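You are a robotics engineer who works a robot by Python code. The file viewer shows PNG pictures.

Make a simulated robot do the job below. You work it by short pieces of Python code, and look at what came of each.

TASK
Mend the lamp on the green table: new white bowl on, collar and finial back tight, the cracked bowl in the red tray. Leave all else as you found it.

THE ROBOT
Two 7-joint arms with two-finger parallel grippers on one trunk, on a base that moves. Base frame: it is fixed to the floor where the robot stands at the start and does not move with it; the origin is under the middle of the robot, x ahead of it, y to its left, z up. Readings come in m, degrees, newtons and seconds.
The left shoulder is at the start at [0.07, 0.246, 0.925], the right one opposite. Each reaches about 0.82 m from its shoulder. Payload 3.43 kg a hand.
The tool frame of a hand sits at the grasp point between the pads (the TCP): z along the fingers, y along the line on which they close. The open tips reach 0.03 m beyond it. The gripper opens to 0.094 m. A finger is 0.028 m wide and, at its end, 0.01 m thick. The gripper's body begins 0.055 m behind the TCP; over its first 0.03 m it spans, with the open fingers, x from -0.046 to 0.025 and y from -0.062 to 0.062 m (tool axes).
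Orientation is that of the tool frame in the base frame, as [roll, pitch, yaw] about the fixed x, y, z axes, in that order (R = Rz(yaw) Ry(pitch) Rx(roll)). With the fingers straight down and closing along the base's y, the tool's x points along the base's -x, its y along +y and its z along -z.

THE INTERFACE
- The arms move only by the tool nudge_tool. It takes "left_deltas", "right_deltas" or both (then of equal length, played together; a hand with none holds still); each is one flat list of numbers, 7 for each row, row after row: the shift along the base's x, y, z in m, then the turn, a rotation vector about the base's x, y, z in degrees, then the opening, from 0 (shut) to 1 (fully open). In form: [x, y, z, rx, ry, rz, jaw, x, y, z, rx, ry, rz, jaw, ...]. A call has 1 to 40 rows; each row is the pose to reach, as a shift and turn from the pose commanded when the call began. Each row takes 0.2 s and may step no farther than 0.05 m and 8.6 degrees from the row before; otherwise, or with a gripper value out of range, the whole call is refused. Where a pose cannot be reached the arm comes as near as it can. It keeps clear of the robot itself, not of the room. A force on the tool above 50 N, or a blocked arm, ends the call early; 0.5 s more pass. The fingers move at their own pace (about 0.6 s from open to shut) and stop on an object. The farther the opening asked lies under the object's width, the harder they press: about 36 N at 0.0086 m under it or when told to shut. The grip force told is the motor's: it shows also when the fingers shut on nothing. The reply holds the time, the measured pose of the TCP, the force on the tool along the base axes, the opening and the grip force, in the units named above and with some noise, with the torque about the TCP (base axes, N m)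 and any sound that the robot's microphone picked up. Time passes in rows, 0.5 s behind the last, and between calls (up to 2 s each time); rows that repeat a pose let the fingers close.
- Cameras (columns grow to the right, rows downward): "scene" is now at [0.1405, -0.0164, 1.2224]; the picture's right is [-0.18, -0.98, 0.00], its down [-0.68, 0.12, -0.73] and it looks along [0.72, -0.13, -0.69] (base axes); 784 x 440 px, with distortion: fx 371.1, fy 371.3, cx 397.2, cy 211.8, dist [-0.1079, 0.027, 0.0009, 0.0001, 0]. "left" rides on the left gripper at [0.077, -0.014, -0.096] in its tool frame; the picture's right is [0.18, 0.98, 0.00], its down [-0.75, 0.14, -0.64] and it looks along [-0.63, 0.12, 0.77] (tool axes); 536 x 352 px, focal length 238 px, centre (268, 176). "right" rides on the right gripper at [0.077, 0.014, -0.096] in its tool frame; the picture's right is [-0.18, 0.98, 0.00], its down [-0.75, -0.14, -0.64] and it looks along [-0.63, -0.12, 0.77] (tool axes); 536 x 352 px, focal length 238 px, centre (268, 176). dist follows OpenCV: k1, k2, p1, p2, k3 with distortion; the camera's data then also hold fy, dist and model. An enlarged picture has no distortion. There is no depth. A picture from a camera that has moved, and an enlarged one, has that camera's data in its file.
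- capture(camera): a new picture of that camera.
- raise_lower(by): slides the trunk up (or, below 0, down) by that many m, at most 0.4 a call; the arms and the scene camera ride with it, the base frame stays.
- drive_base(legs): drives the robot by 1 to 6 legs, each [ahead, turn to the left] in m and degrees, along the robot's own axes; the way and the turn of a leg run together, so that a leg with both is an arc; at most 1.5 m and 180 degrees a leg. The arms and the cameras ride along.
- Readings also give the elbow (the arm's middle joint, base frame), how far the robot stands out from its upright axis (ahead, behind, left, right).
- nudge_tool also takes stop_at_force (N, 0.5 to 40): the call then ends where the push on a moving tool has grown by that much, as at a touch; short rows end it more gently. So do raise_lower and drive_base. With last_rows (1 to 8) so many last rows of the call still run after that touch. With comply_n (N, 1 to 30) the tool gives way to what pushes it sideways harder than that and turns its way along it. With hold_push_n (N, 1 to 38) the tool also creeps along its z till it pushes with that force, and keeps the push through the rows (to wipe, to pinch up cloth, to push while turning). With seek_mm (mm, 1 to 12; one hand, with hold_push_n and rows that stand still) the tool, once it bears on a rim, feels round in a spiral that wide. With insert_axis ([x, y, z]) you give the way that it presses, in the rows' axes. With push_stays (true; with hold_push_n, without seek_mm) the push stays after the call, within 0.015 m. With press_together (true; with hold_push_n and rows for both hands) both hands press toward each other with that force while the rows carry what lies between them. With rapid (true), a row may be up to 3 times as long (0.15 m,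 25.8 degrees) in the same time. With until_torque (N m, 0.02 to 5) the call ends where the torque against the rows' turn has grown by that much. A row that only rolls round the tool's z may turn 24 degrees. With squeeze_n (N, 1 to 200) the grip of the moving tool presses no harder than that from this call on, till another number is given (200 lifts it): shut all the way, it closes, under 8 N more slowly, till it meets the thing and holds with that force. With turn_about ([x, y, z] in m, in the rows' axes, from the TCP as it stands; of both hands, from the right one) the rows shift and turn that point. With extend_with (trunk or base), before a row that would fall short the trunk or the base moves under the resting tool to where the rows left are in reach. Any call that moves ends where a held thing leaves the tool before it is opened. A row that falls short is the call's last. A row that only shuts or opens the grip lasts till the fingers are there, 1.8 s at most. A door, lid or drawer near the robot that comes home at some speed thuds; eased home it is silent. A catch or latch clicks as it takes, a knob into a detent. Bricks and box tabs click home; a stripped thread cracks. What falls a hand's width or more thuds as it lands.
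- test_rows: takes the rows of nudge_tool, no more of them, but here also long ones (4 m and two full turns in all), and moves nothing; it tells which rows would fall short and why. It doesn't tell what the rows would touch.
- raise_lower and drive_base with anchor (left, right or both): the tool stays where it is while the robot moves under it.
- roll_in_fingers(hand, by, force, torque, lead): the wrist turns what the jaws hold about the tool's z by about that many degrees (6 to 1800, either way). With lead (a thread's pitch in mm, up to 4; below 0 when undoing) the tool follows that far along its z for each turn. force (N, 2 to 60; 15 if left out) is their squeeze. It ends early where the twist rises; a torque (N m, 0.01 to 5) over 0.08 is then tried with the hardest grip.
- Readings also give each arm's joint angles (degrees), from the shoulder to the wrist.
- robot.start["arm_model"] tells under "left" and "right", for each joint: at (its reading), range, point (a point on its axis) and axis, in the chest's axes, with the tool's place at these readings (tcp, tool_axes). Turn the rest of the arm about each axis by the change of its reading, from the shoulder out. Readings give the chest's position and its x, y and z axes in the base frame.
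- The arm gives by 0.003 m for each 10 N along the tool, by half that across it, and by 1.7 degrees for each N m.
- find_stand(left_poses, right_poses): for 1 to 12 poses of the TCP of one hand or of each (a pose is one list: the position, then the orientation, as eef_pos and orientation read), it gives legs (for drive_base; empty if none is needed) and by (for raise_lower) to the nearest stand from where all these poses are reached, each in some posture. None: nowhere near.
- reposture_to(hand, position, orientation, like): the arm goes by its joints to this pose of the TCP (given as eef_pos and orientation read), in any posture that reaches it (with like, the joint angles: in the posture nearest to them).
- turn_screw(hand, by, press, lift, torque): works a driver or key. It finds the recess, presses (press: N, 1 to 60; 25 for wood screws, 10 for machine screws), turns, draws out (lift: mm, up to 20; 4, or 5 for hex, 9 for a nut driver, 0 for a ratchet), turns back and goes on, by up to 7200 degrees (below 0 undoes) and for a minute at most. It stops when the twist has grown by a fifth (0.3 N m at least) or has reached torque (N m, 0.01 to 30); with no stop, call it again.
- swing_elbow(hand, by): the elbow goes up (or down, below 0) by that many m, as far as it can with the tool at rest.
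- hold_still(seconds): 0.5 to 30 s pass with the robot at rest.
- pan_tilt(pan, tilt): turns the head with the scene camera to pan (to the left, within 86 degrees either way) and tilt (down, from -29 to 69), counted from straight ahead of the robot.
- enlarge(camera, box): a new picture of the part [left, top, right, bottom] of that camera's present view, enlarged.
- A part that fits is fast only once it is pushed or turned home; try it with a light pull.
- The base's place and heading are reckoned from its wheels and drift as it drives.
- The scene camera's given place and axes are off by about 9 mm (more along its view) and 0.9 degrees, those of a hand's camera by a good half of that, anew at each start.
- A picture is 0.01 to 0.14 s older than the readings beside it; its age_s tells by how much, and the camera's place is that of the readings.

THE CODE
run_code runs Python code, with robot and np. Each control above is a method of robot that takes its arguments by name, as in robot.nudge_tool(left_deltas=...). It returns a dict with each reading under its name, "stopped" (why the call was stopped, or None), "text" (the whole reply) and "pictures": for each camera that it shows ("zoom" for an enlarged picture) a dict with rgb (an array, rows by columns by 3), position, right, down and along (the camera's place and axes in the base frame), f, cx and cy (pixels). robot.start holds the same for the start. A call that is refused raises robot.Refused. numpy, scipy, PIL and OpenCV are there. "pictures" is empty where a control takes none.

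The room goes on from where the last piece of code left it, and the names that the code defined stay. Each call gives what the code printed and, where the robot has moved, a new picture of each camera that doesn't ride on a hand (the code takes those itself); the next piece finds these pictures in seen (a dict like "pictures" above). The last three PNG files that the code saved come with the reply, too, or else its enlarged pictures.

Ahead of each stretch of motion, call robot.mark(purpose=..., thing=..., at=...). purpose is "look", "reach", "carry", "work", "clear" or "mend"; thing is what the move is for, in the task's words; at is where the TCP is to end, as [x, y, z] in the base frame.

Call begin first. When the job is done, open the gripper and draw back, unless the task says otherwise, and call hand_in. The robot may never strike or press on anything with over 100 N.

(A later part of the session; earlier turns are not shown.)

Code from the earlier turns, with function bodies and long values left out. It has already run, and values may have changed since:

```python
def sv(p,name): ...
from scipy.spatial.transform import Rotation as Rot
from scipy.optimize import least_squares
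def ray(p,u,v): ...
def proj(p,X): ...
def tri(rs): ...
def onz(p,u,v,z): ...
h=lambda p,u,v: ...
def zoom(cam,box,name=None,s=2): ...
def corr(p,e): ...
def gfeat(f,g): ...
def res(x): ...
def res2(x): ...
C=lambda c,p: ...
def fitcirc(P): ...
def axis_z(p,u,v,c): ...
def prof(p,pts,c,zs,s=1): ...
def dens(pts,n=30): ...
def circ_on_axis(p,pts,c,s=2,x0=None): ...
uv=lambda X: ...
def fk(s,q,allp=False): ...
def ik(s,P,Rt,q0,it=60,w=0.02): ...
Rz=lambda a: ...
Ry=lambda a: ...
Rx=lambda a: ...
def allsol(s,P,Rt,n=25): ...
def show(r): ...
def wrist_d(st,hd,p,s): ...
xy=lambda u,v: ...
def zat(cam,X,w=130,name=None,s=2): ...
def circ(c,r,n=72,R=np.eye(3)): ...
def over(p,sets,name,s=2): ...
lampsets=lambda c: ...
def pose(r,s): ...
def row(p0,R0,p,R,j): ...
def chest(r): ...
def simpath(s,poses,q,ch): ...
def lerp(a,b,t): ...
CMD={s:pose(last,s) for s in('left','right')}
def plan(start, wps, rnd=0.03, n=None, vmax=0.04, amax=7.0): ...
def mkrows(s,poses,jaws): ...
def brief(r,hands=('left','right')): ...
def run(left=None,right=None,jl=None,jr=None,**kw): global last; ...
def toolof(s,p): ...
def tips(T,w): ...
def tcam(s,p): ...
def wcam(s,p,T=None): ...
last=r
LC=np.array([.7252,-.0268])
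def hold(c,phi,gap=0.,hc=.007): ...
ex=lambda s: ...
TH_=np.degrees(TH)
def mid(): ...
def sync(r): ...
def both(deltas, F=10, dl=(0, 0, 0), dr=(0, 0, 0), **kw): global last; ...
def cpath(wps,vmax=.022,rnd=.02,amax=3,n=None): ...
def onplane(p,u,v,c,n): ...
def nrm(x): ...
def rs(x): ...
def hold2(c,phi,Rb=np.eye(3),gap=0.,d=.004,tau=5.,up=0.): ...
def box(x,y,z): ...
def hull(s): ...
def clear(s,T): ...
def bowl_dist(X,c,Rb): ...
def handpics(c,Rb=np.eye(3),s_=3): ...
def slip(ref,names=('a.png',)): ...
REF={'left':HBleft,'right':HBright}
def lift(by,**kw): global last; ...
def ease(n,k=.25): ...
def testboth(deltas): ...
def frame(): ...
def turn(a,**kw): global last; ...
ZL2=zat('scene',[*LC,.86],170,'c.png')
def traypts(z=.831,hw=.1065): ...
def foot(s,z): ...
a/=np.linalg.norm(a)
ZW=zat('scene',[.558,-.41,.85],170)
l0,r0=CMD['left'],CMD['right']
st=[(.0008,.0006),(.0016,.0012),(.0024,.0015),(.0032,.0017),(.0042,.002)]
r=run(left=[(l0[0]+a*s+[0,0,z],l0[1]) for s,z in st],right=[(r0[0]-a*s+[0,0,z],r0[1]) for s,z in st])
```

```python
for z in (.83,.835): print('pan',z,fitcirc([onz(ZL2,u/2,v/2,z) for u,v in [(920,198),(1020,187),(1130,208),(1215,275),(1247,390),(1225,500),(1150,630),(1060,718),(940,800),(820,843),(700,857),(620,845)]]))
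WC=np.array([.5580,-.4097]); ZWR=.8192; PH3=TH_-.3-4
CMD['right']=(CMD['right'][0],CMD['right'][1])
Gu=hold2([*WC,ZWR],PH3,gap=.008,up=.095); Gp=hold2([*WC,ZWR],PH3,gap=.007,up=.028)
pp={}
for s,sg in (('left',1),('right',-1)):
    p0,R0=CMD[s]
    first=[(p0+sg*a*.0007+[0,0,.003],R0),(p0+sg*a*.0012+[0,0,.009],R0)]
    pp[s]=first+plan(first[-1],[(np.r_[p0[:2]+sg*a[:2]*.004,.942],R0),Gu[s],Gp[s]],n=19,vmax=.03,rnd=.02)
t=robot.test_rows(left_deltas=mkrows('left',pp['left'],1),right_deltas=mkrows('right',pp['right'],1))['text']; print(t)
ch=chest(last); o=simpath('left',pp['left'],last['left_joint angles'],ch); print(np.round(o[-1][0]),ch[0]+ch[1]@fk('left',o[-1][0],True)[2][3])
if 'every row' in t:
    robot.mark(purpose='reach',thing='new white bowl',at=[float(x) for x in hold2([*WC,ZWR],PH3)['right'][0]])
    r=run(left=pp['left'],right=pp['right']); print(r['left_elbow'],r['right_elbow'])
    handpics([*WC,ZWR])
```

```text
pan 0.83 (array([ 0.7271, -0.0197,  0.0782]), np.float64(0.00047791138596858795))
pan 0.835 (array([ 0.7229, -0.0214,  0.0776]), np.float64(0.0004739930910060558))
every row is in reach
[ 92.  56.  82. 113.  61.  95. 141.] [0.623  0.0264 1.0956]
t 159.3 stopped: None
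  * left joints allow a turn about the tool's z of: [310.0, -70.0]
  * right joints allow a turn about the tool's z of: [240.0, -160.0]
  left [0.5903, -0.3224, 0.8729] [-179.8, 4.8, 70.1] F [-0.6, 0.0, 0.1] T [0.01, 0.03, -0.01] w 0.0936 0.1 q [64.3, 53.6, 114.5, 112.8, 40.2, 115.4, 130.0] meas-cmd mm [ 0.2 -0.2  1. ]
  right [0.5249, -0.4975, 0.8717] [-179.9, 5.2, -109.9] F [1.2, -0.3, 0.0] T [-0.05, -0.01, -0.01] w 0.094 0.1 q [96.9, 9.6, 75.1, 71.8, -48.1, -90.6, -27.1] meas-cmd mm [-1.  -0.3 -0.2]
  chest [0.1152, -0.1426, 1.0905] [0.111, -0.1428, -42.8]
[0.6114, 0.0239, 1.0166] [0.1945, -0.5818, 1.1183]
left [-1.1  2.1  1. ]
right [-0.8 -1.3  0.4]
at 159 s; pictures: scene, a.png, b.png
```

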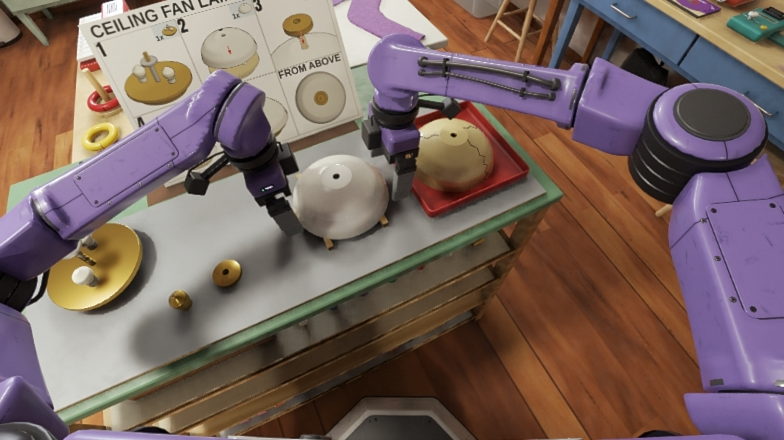

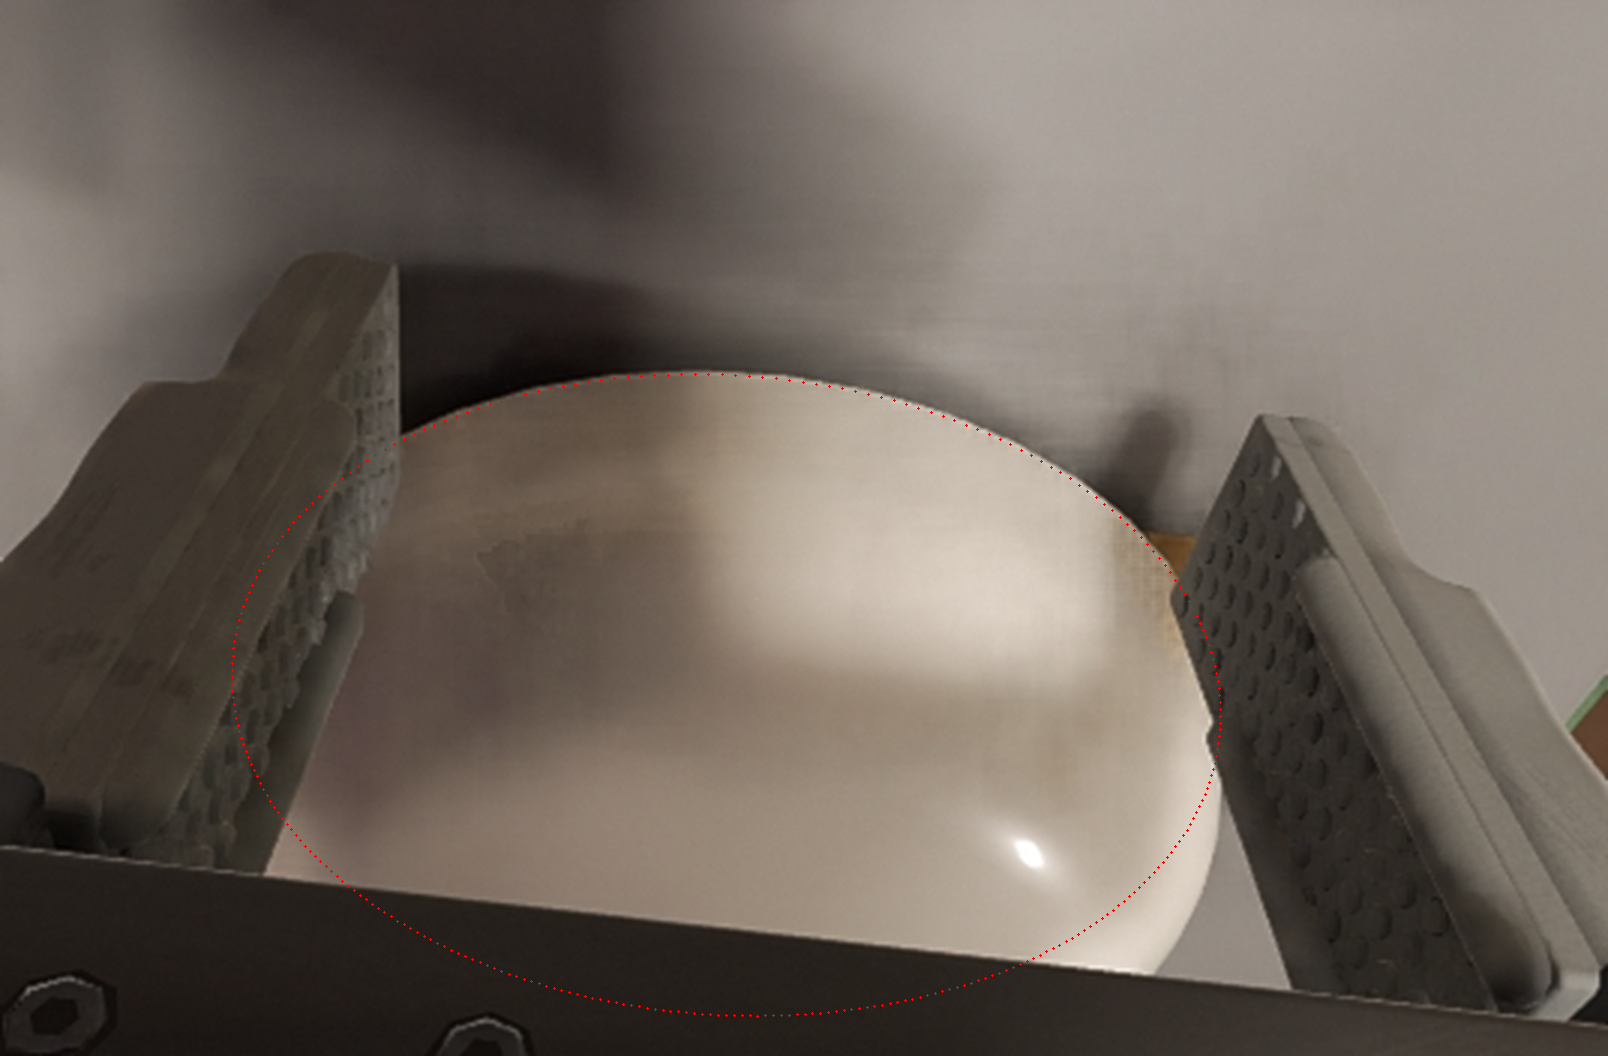

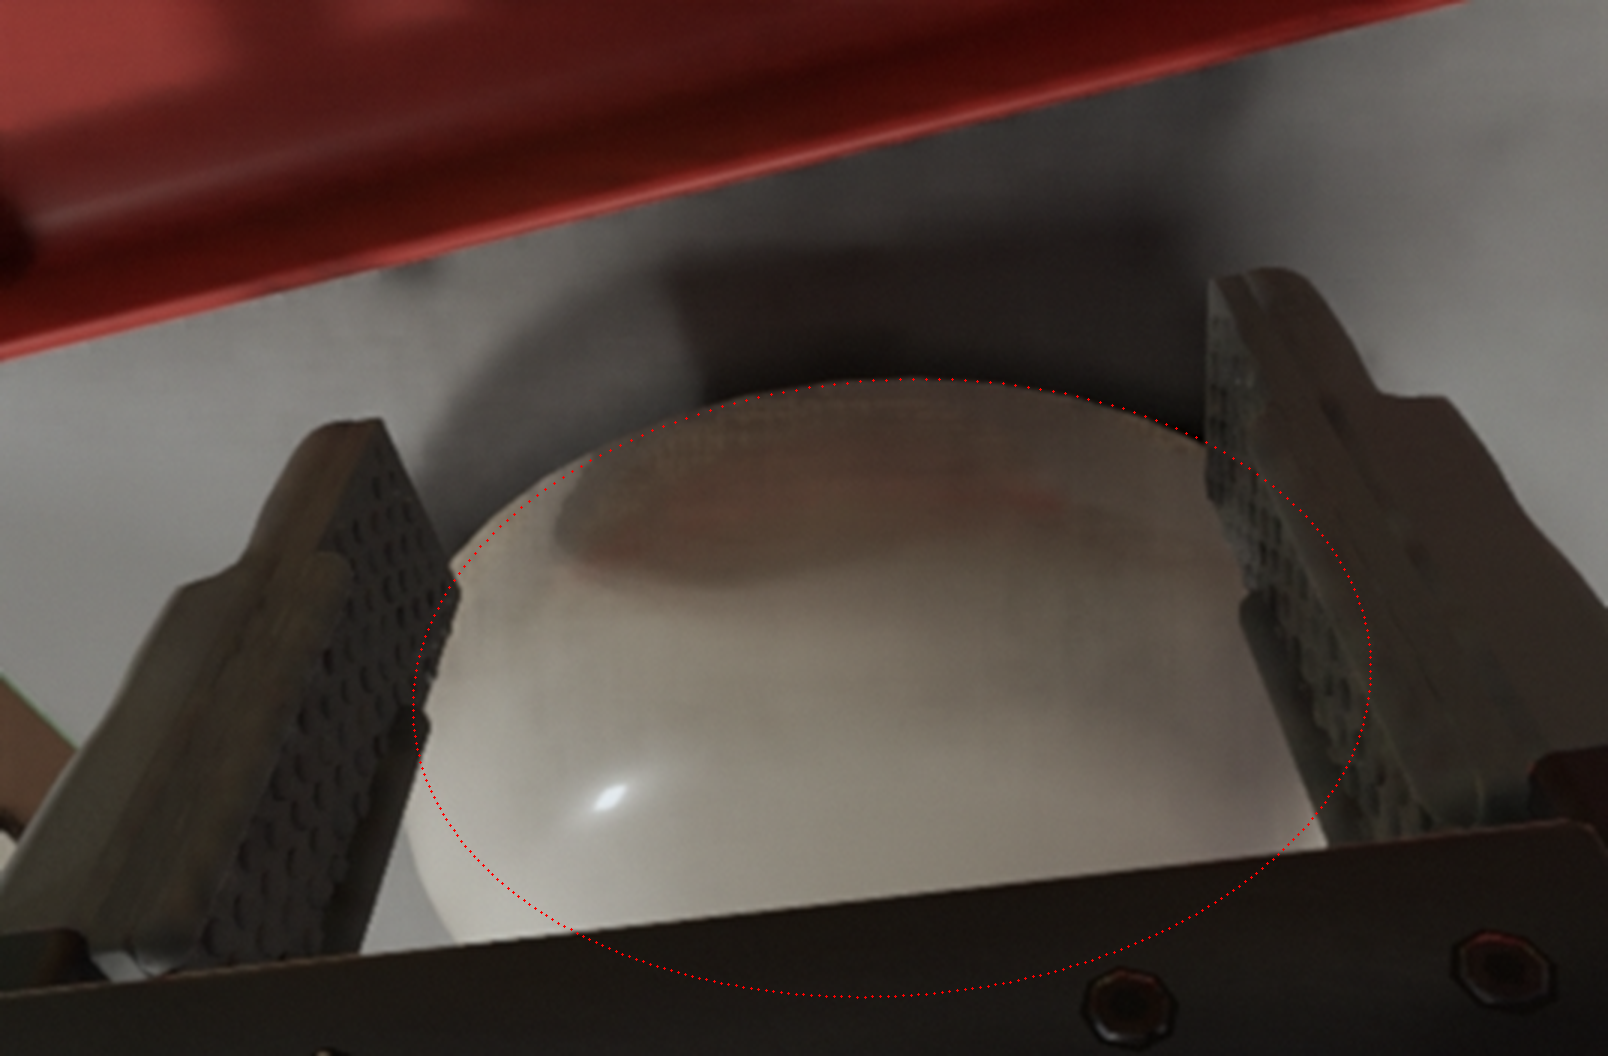

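```python
rp={'left':[(403,435),(480,403),(580,379),(700,370),(820,380),(930,405),(1030,447),(1110,502),(1180,575)],
    'right':[(451,567),(510,508),(590,455),(700,408),(800,385),(910,377),(1020,385),(1120,406),(1200,440)]}
cen={}
for s in rp:
    w=wcam(s,globals()['HB'+s]); P=np.array([onz(w,u/3,v/3,ZWR)[:2] for u,v in rp[s]])
    so_=least_squares(lambda c:np.linalg.norm(P-c,axis=1)-.085,WC); cen[s]=so_.x; print(s,1000*(so_.x-WC),np.abs(so_.fun).max())
pp={s:plan(CMD[s],[hold2([*cen[s],ZWR],PH3,gap=.005,up=.004,d=.0045)[s],hold2([*cen[s],ZWR],PH3,gap=.002,d=.0045)[s]],n=5,rnd=.004) for s in rp}
r=run(left=pp['left'],right=pp['right'],stop_at_force=3)
if not r['stopped']:
    r=both([(0,0,0,0)]*6,F=18)
print(r['left_elbow'])
handpics([*WC,ZWR]); ZW=zat('scene',[*WC,.85],200,'c.png')
```

```text
left [ 1.5199 -0.9732] 0.00015096216383078676
right [ 1.5291 -0.1855] 0.00031381599529882453
t 161.3 stopped: None
  * left joints allow a turn about the tool's z of: [320.0, -70.0]
  * right joints allow a turn about the tool's z of: [240.0, -150.0]
  left [0.592, -0.3293, 0.8449] [-179.8, 4.8, 70.1] F [0.5, -0.2, -0.2] T [0.03, -0.01, -0.01] w 0.0936 0.1 q [60.9, 51.8, 114.5, 110.8, 38.2, 112.8, 130.5] meas-cmd mm [ 2.2 -1.4  1.5]
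  right [0.5279, -0.4929, 0.8431] [-179.9, 5.2, -109.9] F [-0.4, 0.2, -0.3] T [0.0, -0.01, -0.02] w 0.094 0.0 q [94.5, 8.1, 73.4, 70.4, -50.6, -87.2, -28.3] meas-cmd mm [-1.3 -0.2 -0.3]
  chest [0.1163, -0.1421, 1.089] [0.111, -0.1428, -42.8]
t 162.8 stopped: None
  * left joints allow a turn about the tool's z of: [320.0, -70.0]
  * right joints allow a turn about the tool's z of: [230.0, -150.0]
  left [0.5876, -0.3328, 0.8443] [-179.7, 4.0, 69.5] F [4.0, 20.2, 2.3] T [0.48, 0.07, -0.44] w 0.0938 2.6 q [61.9, 50.6, 113.4, 109.9, 37.7, 113.7, 129.8] meas-cmd mm [-2.2 -4.9  0.9]
  right [0.5298, -0.4911, 0.8419] [-179.7, 4.0, -110.2] F [-3.9, -17.3, 1.1] T [-0.37, 0.11, -0.11] w 0.094 0.2 q [94.9, 6.9, 72.7, 69.5, -50.6, -87.4, -27.6] meas-cmd mm [ 0.6  1.6 -1.5]
  chest [0.1161, -0.1417, 1.089] [0.111, -0.1428, -42.8]
mid [ 0.559  -0.4121  0.8433] span [0.058  0.1594 0.0028] 0.16964976744808766
[0.612, 0.0113, 1.0041]
left [0.4 0.4 0.4]
right [ 0.2 -0.7  0.1]
at 163 s; pictures: scene, a.png, b.png, c.png
```

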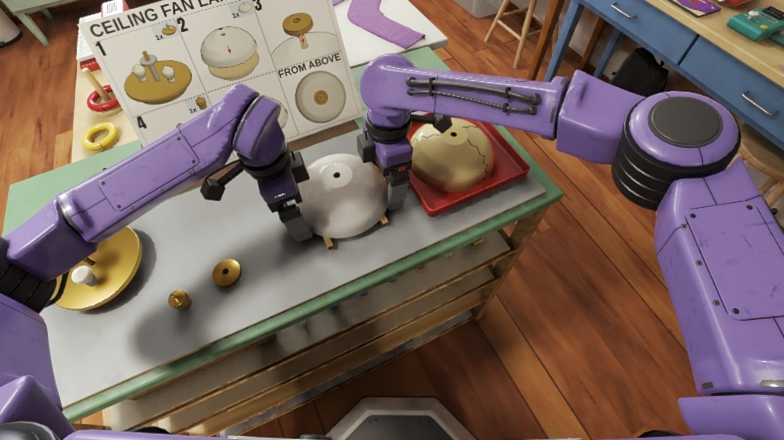

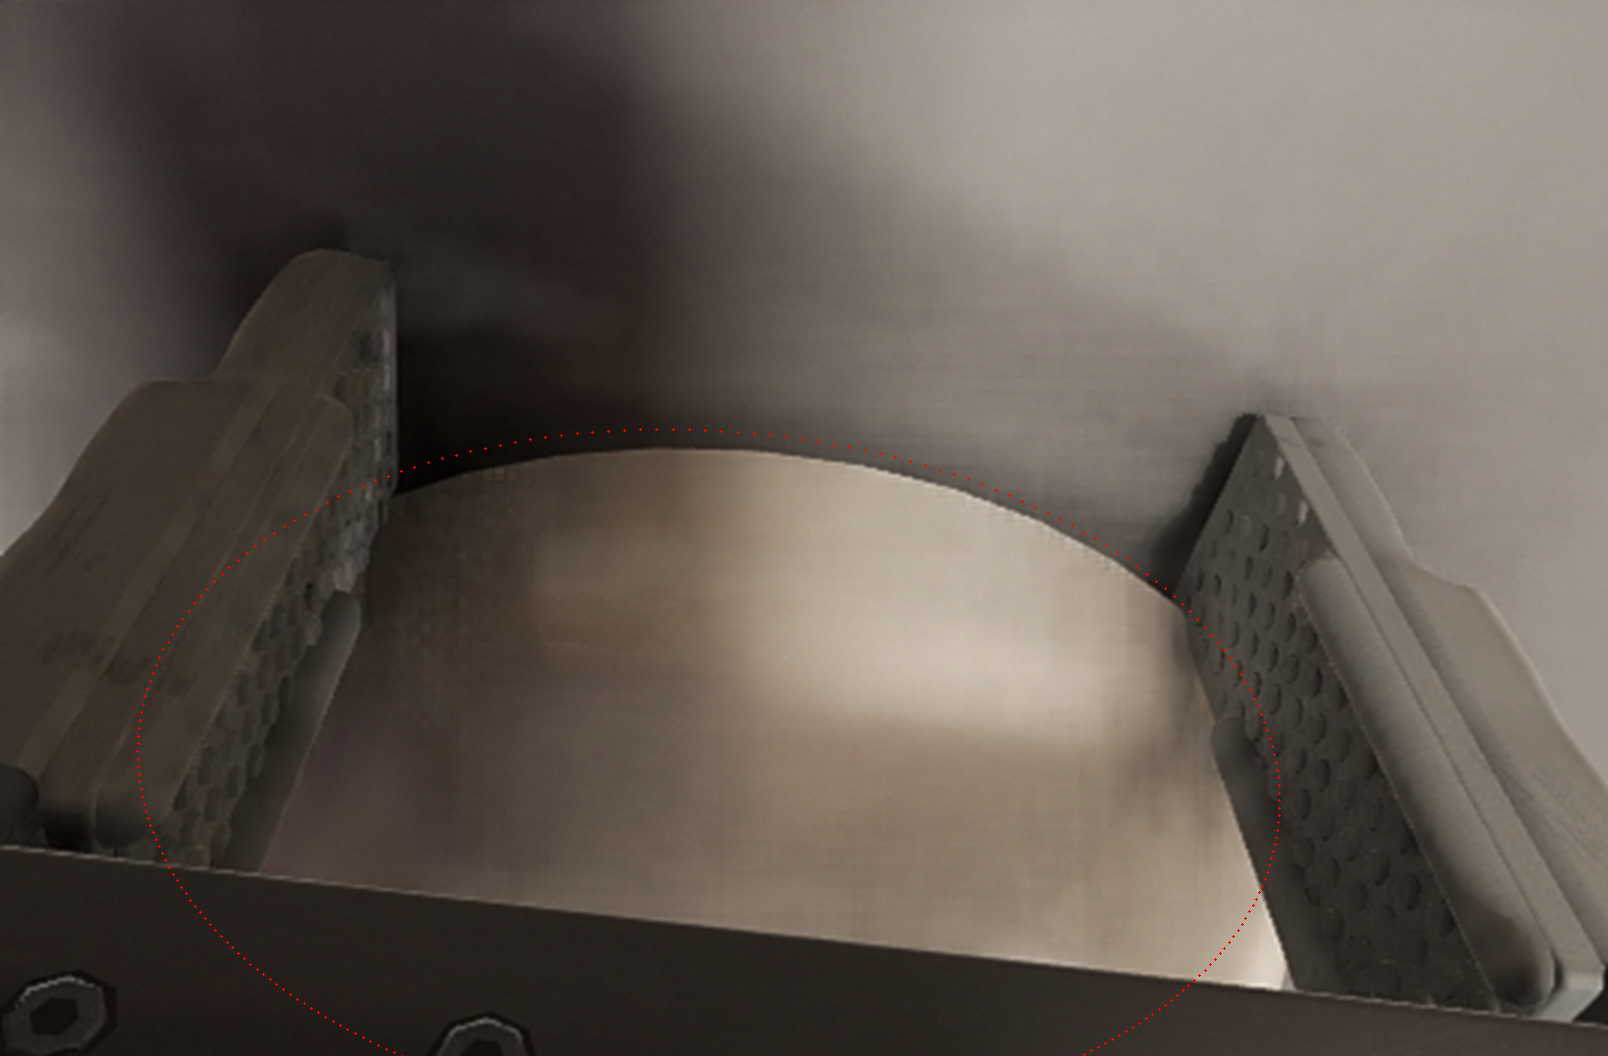

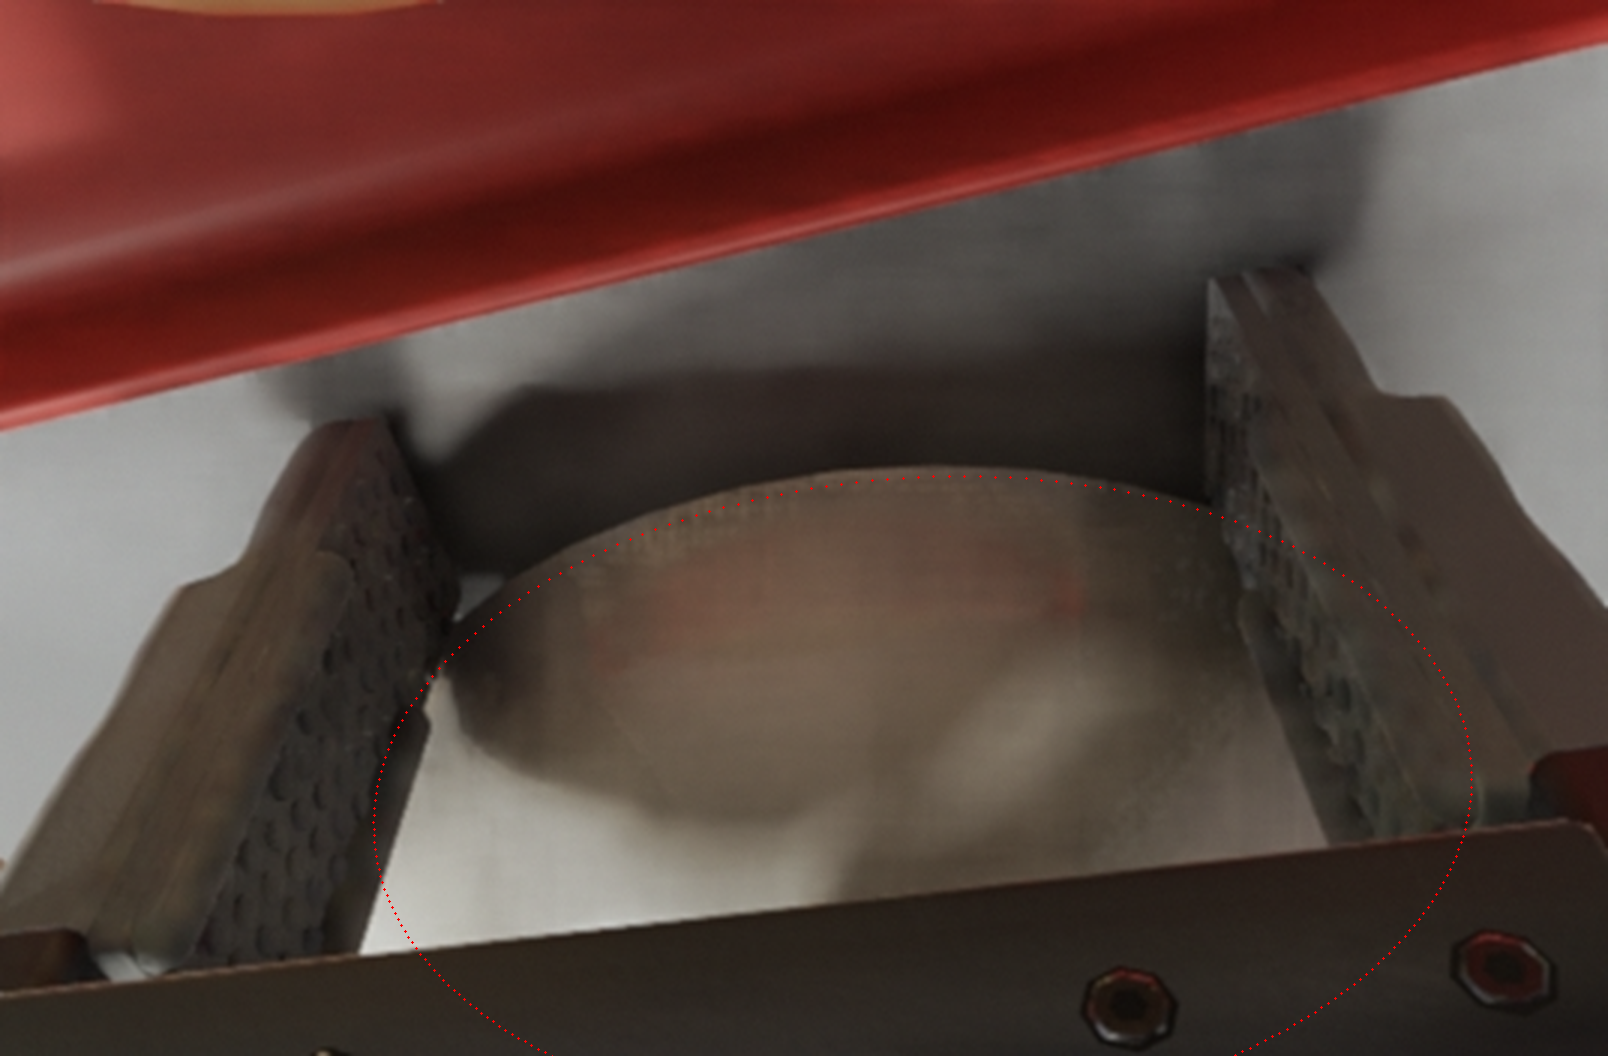

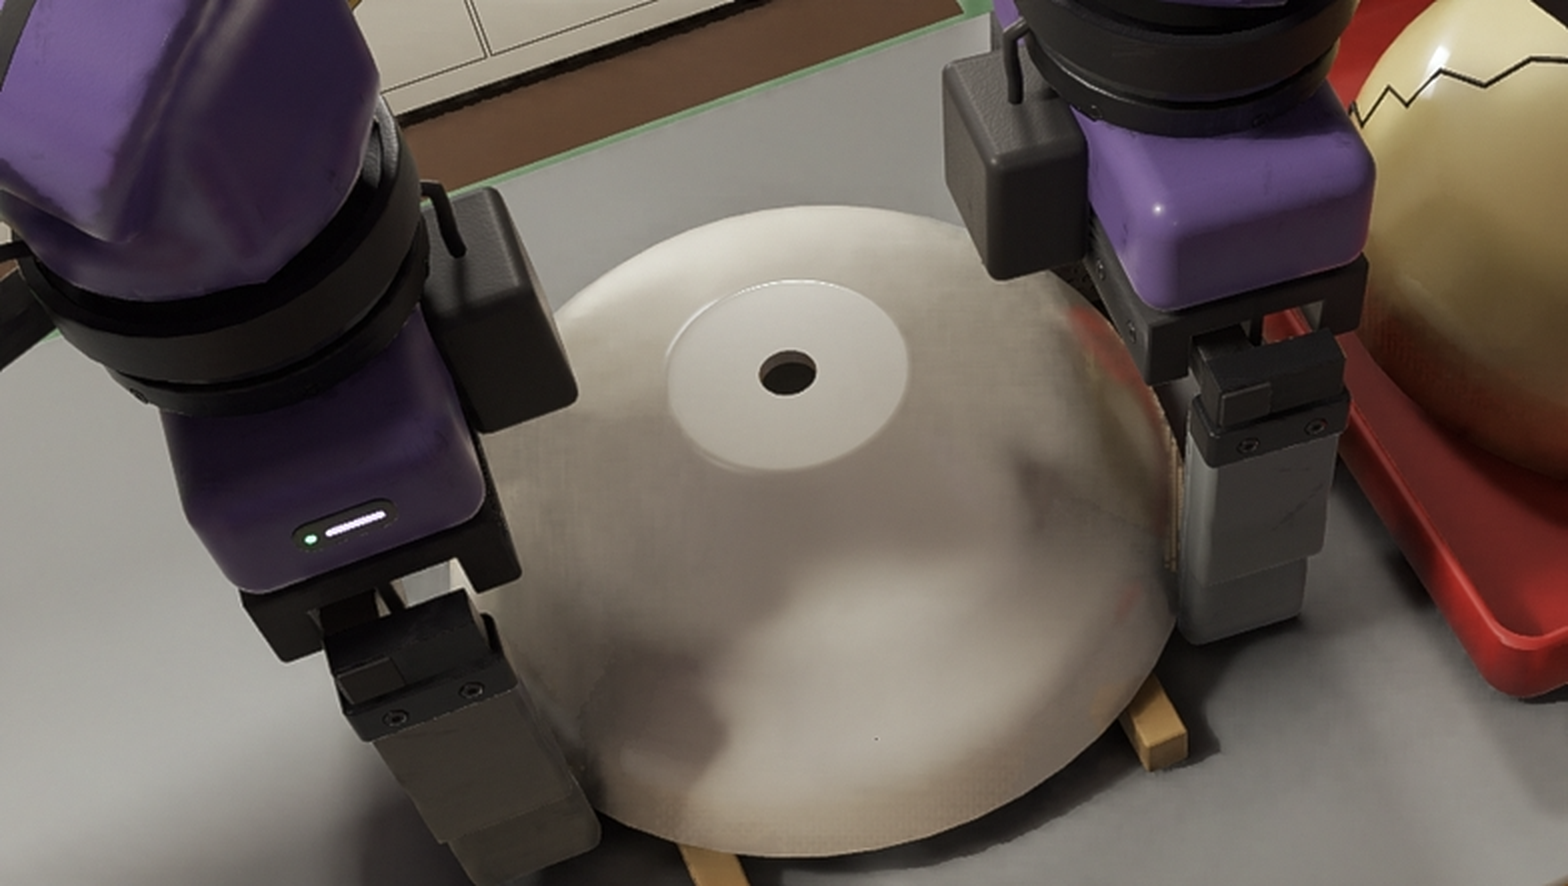

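```python
REF={'left':HBleft,'right':HBright}; FR0=frame(); print(Rot.from_matrix(FR0).as_euler('xyz',degrees=True)); MW=mid().copy()
print('hole',onz(ZW,788/2,372/2,.879),MW)
robot.mark(purpose='carry',thing='new white bowl',at=[float(x) for x in hold2([*LC,.837],0)['right'][0]])
r=lift(.118); slip(REF,('c.png',)); print(Rot.from_matrix(frame()).as_euler('xyz',degrees=True),r['left_elbow'],r['trunk travel left (down, up)'])
```

```text
[  0.012    0.0803 -20.448 ]
hole [ 0.5572 -0.4113  0.879 ] [ 0.559  -0.4121  0.8433]
t 164.8 stopped: None
  left [0.5894, -0.334, 0.9614] [-179.5, 3.7, 69.4] F [3.3, 18.1, -2.0] T [0.46, -0.03, -0.48] w 0.0938 2.2 q [61.8, 50.4, 113.0, 109.7, 37.5, 113.4, 130.1] meas-cmd mm [  1.4  -1.6 116.7]
  right [0.531, -0.4917, 0.9583] [-179.6, 4.0, -110.2] F [-2.7, -18.3, -1.7] T [-0.39, 0.03, -0.09] w 0.094 0.1 q [94.7, 6.9, 72.5, 69.5, -51.0, -87.0, -27.7] meas-cmd mm [  1.    0.1 116.3]
  chest [0.1146, -0.1431, 1.209] [0.111, -0.1428, -42.8]
mid [ 0.56   -0.4127  0.9592] span 0.169759615292684
[  0.0935   0.0745 -20.4689] [0.6133, 0.0132, 1.1204] [-0.788, 0.052]
at 165 s; pictures: scene, c.png
```

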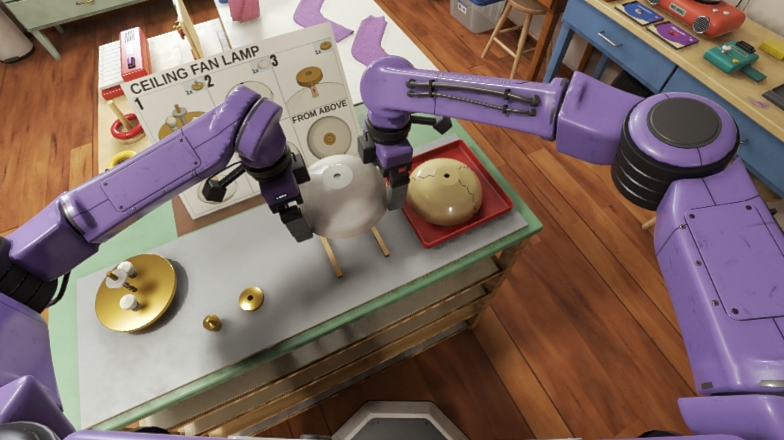

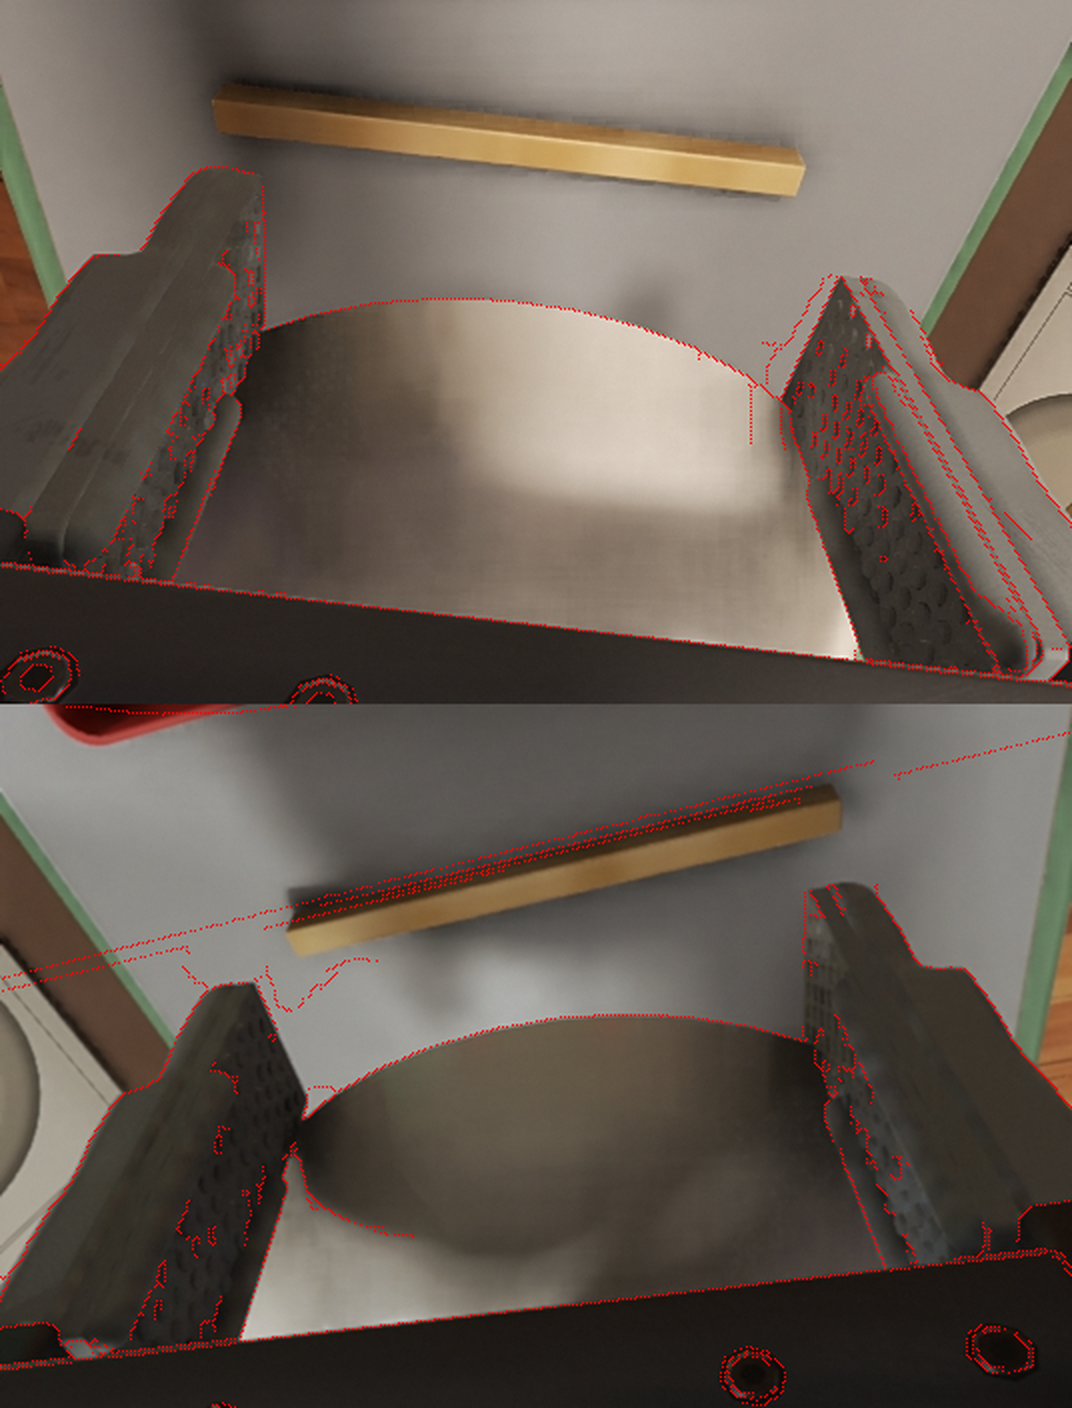

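```python
r=turn(45.5,stop_at_force=15); slip(REF,('c.png',))
def lamp(c): return [circ([*c,.833],.078,200),circ([*c,.915],.004,20),circ([*c,.893],.02,50)]
for s,nm in (('left','a.png'),('right','b.png')):
    p=zat(s,[*LC,.87],260); over(p,lamp(LC),nm,3); globals()['HL'+s]=p
```

```text
t 175.0 stopped: None
  left [0.5866, 0.054, 0.961] [-179.7, 3.9, 113.9] F [-10.0, 14.0, -1.2] T [0.35, 0.29, -0.41] w 0.0938 2.4 q [61.8, 50.5, 113.1, 109.8, 37.5, 113.4, 130.1] meas-cmd mm [ -2.4 387.    0.8]
  right [0.6553, -0.0994, 0.9578] [-179.6, 4.0, -65.8] F [9.7, -13.9, -2.2] T [-0.34, -0.27, -0.08] w 0.094 0.3 q [94.8, 6.8, 72.5, 69.5, -51.0, -87.1, -27.6] meas-cmd mm [124.4 393.1  -0.3]
  chest [0.1159, -0.1425, 1.208] [0.1153, -0.1419, 1.4]
mid [ 0.6211 -0.0226  0.9595] span 0.16913375317781432 [ 0.02    0.0154 23.9619]
at 175 s; pictures: scene, c.png, a.png, b.png
```

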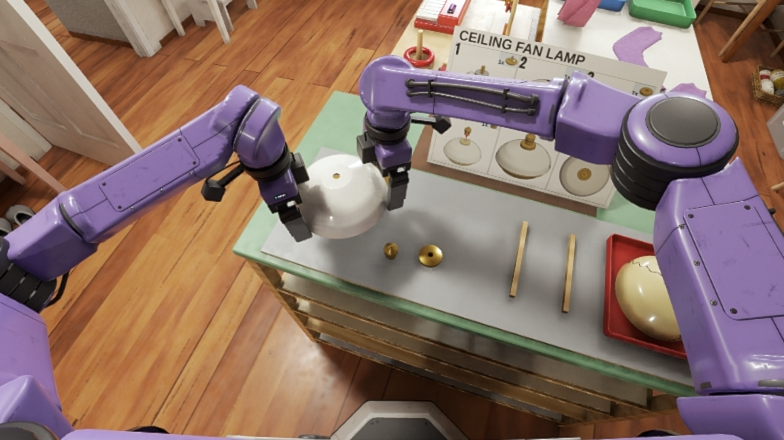

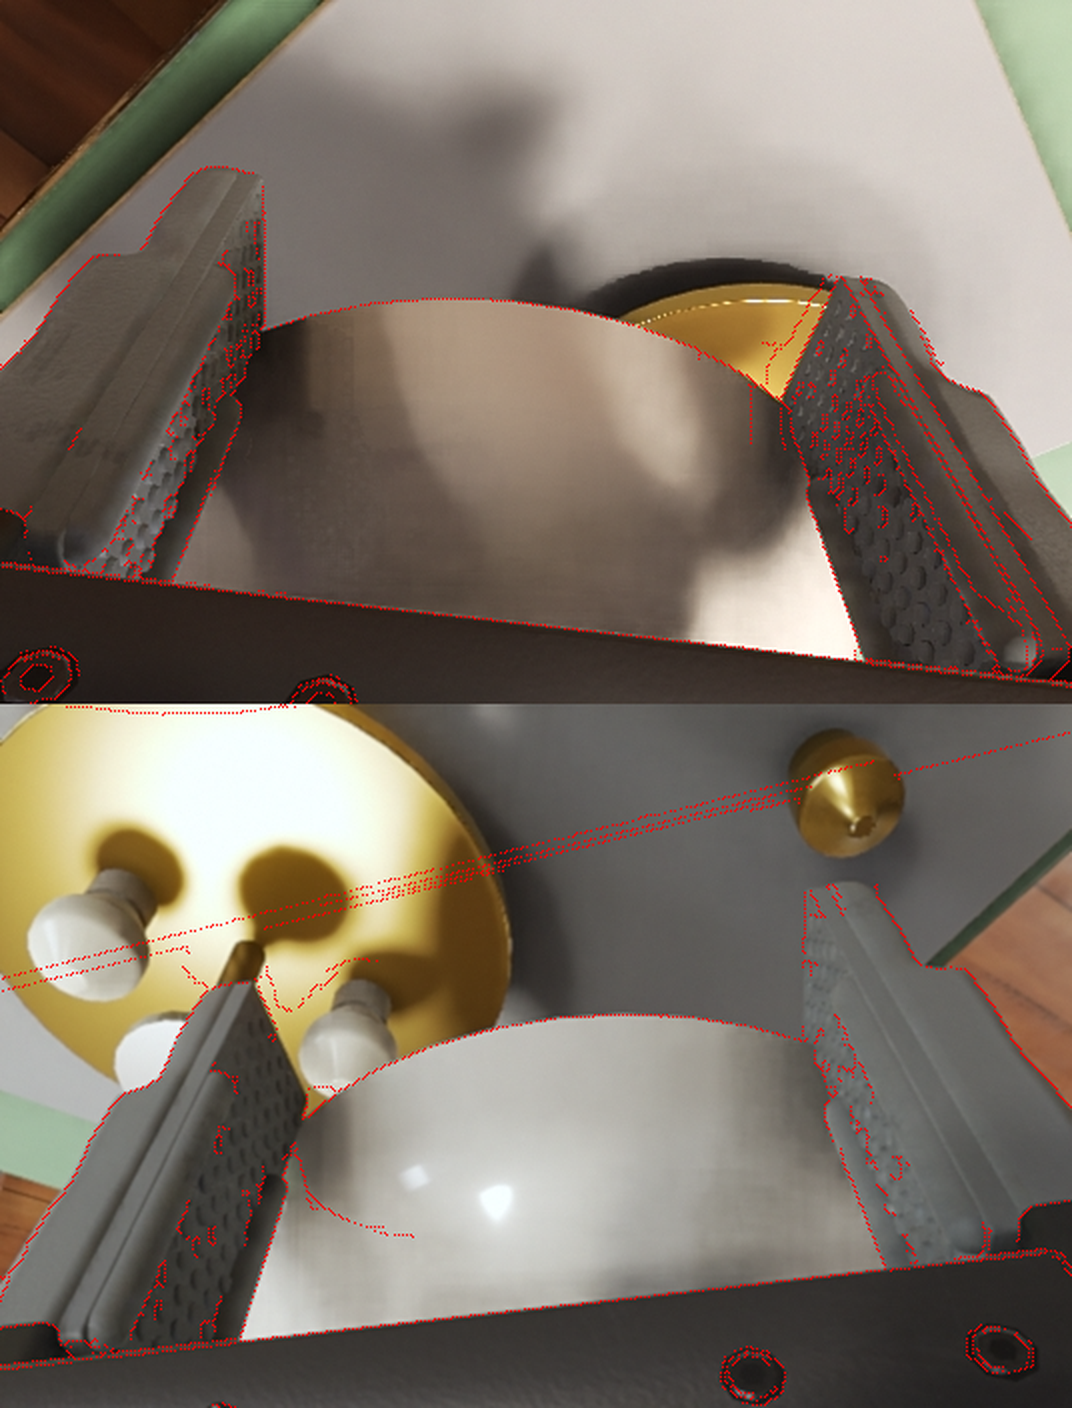

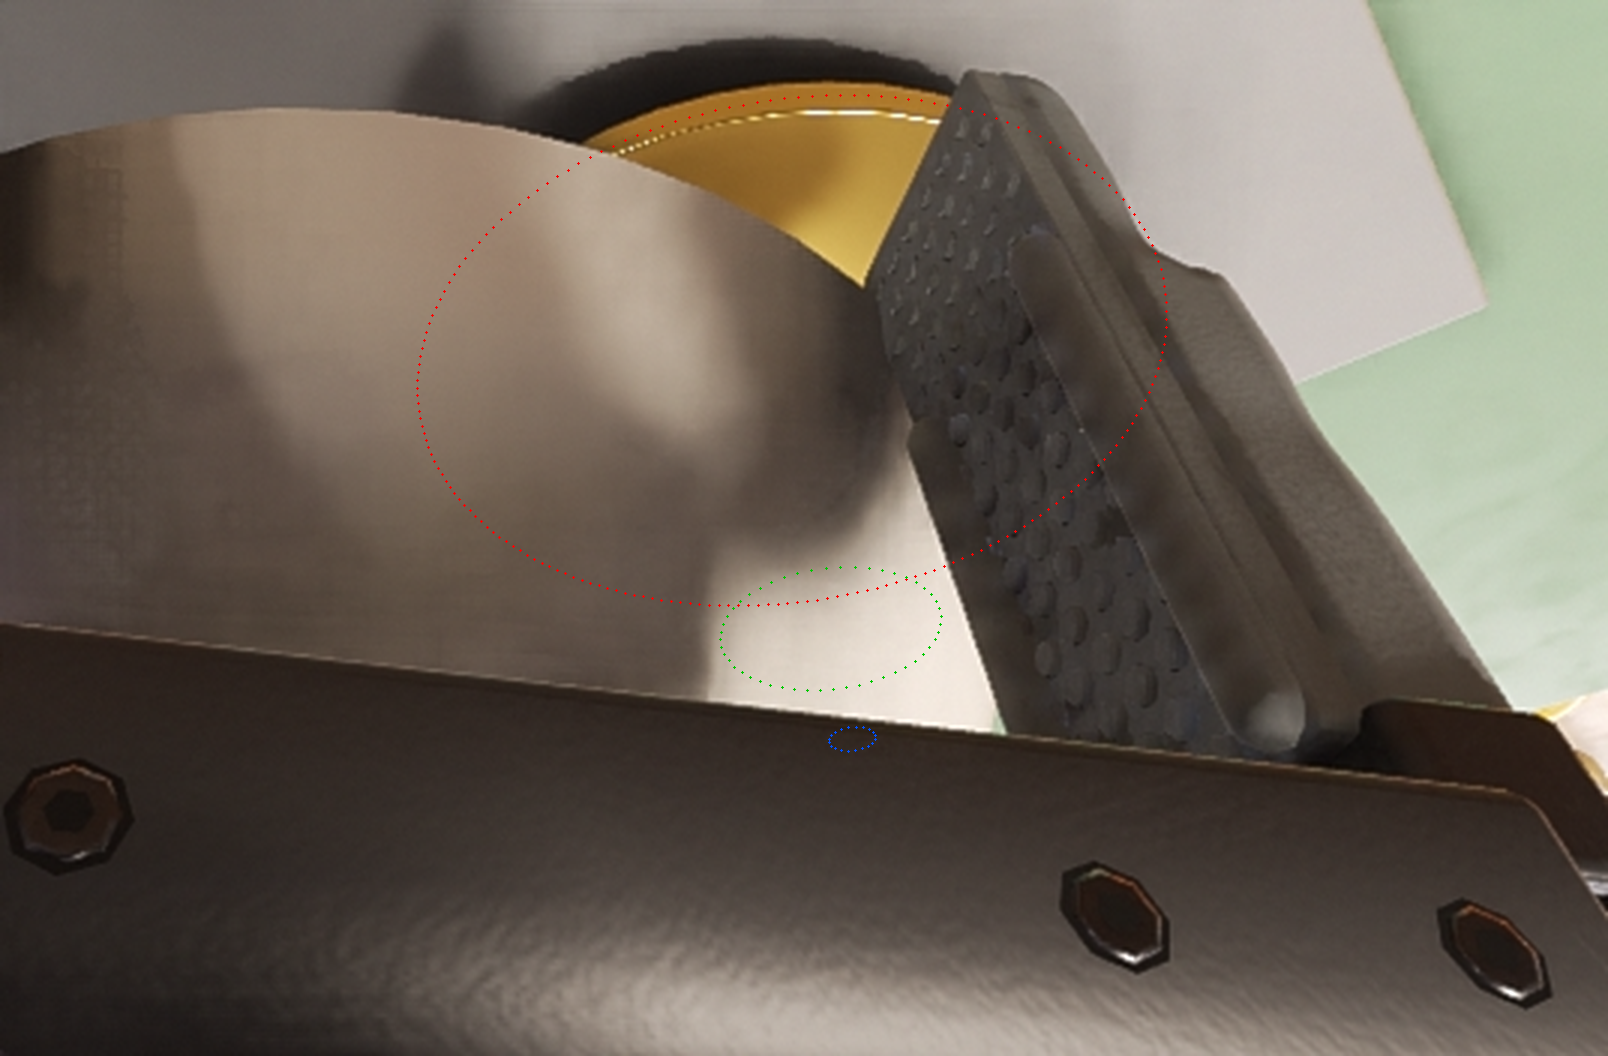

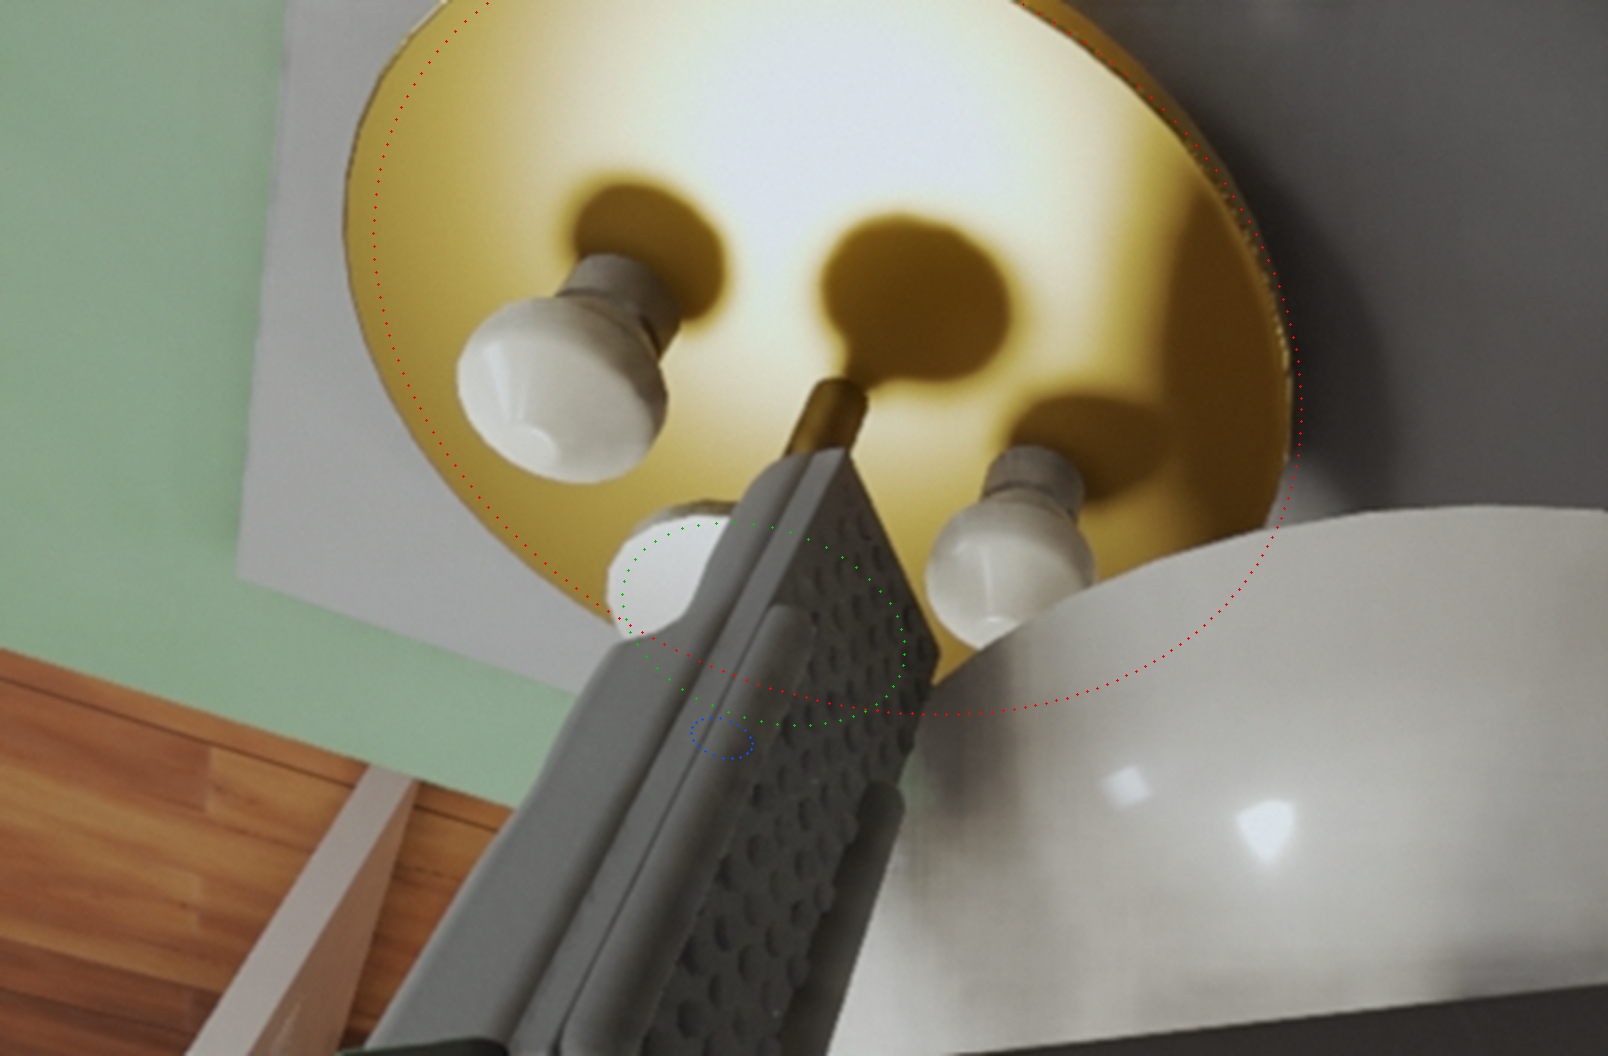

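```python
ppts=[(445,0),(385,70),(352,160),(345,230),(365,340),(420,450),(500,540),(605,620),(1268,525),(1292,420),(1280,310),(1235,210),(1150,100),(1020,3)]
for z in (.833,.836,.839): print(z,fitcirc([onz(HLright,u/3,v/3,z) for u,v in ppts]))
LC=fitcirc([onz(HLright,u/3,v/3,.836) for u,v in ppts])[0][:2]
d=LC-mid()[:2]; dy=-5-Rot.from_matrix(frame()).as_euler('xyz',degrees=True)[2]; print(LC,d,dy)
pp=[(d[0]*e,d[1]*e,0,dy*e) for e in ease(38,.2)]
if testboth(pp):
    r=both(pp,F=18); print(Rot.from_matrix(frame()).as_euler('xyz',degrees=True))
    if np.linalg.norm(r['left_contact_force'])>12 and np.linalg.norm(mid()[:2]-LC)<.004:
        r=lift(float(.837+.0241+.033-mid()[2]),stop_at_force=4)
    slip(REF,('c.png',))
    over(HBleft,[circ([*LC,.836],.0785,200)],'a.png',3); over(HBright,[circ([*LC,.836],.0785,200)],'b.png',3)
    ZA1=zat('scene',[*LC,.875],170,'c.png')
```

```text
0.833 (array([ 0.7282, -0.0268,  0.0792]), np.float64(0.0004434031303800351))
0.836 (array([ 0.7275, -0.029 ,  0.0782]), np.float64(0.0004373831219075669))
0.839 (array([ 0.7268, -0.0311,  0.0771]), np.float64(0.000431363113719635))
[ 0.7275 -0.029 ] [ 0.1063 -0.0064] -28.96193250649678
every row is in reach
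t 182.9 stopped: None
  * left joints allow a turn about the tool's z of: [260.0, -110.0]
  * right joints allow a turn about the tool's z of: [210.0, -170.0]
  left [0.7311, 0.0551, 0.9616] [-179.6, 3.7, 85.0] F [-1.4, 17.9, -1.3] T [0.43, 0.03, -0.41] w 0.0938 2.3 q [76.0, 29.1, 104.0, 65.5, 44.4, 109.0, 83.5] meas-cmd mm [145.2   0.8   1.3]
  right [0.7183, -0.1147, 0.9576] [-179.5, 4.1, -94.6] F [0.7, -17.5, -1.7] T [-0.4, 0.01, -0.03] w 0.094 0.5 q [94.8, 0.4, 67.2, 51.4, -44.5, -85.5, -12.2] meas-cmd mm [ 61.9 -15.2  -1.2]
  chest [0.1156, -0.1433, 1.2079] [0.1153, -0.1419, 1.3]
mid [ 0.7247 -0.0297  0.9597] span [0.0125 0.1699 0.0031] 0.17039698277271983
[ 0.1923 -0.0288 -4.8644]
t 187.7 stopped: None
  left [0.7305, 0.0529, 0.8955] [-179.6, 3.7, 84.9] F [-3.0, 18.0, -1.7] T [0.44, 0.04, -0.48] w 0.0938 2.8 q [75.7, 28.9, 104.4, 65.3, 43.9, 109.1, 83.2] meas-cmd mm [ -0.4  -2.3 -65.7]
  right [0.7183, -0.1152, 0.8911] [-179.5, 4.2, -94.7] F [2.1, -17.0, -1.4] T [-0.4, -0.03, -0.11] w 0.0941 0.4 q [94.8, 0.4, 66.9, 51.4, -44.5, -85.2, -12.2] meas-cmd mm [ -0.1  -0.5 -67.1]
  chest [0.1151, -0.143, 1.1448] [0.1153, -0.1419, 1.3]
mid [ 0.7247 -0.0305  0.8935] span 0.1686872167518205
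at 188 s; pictures: scene, a.png, b.png, c.png
```

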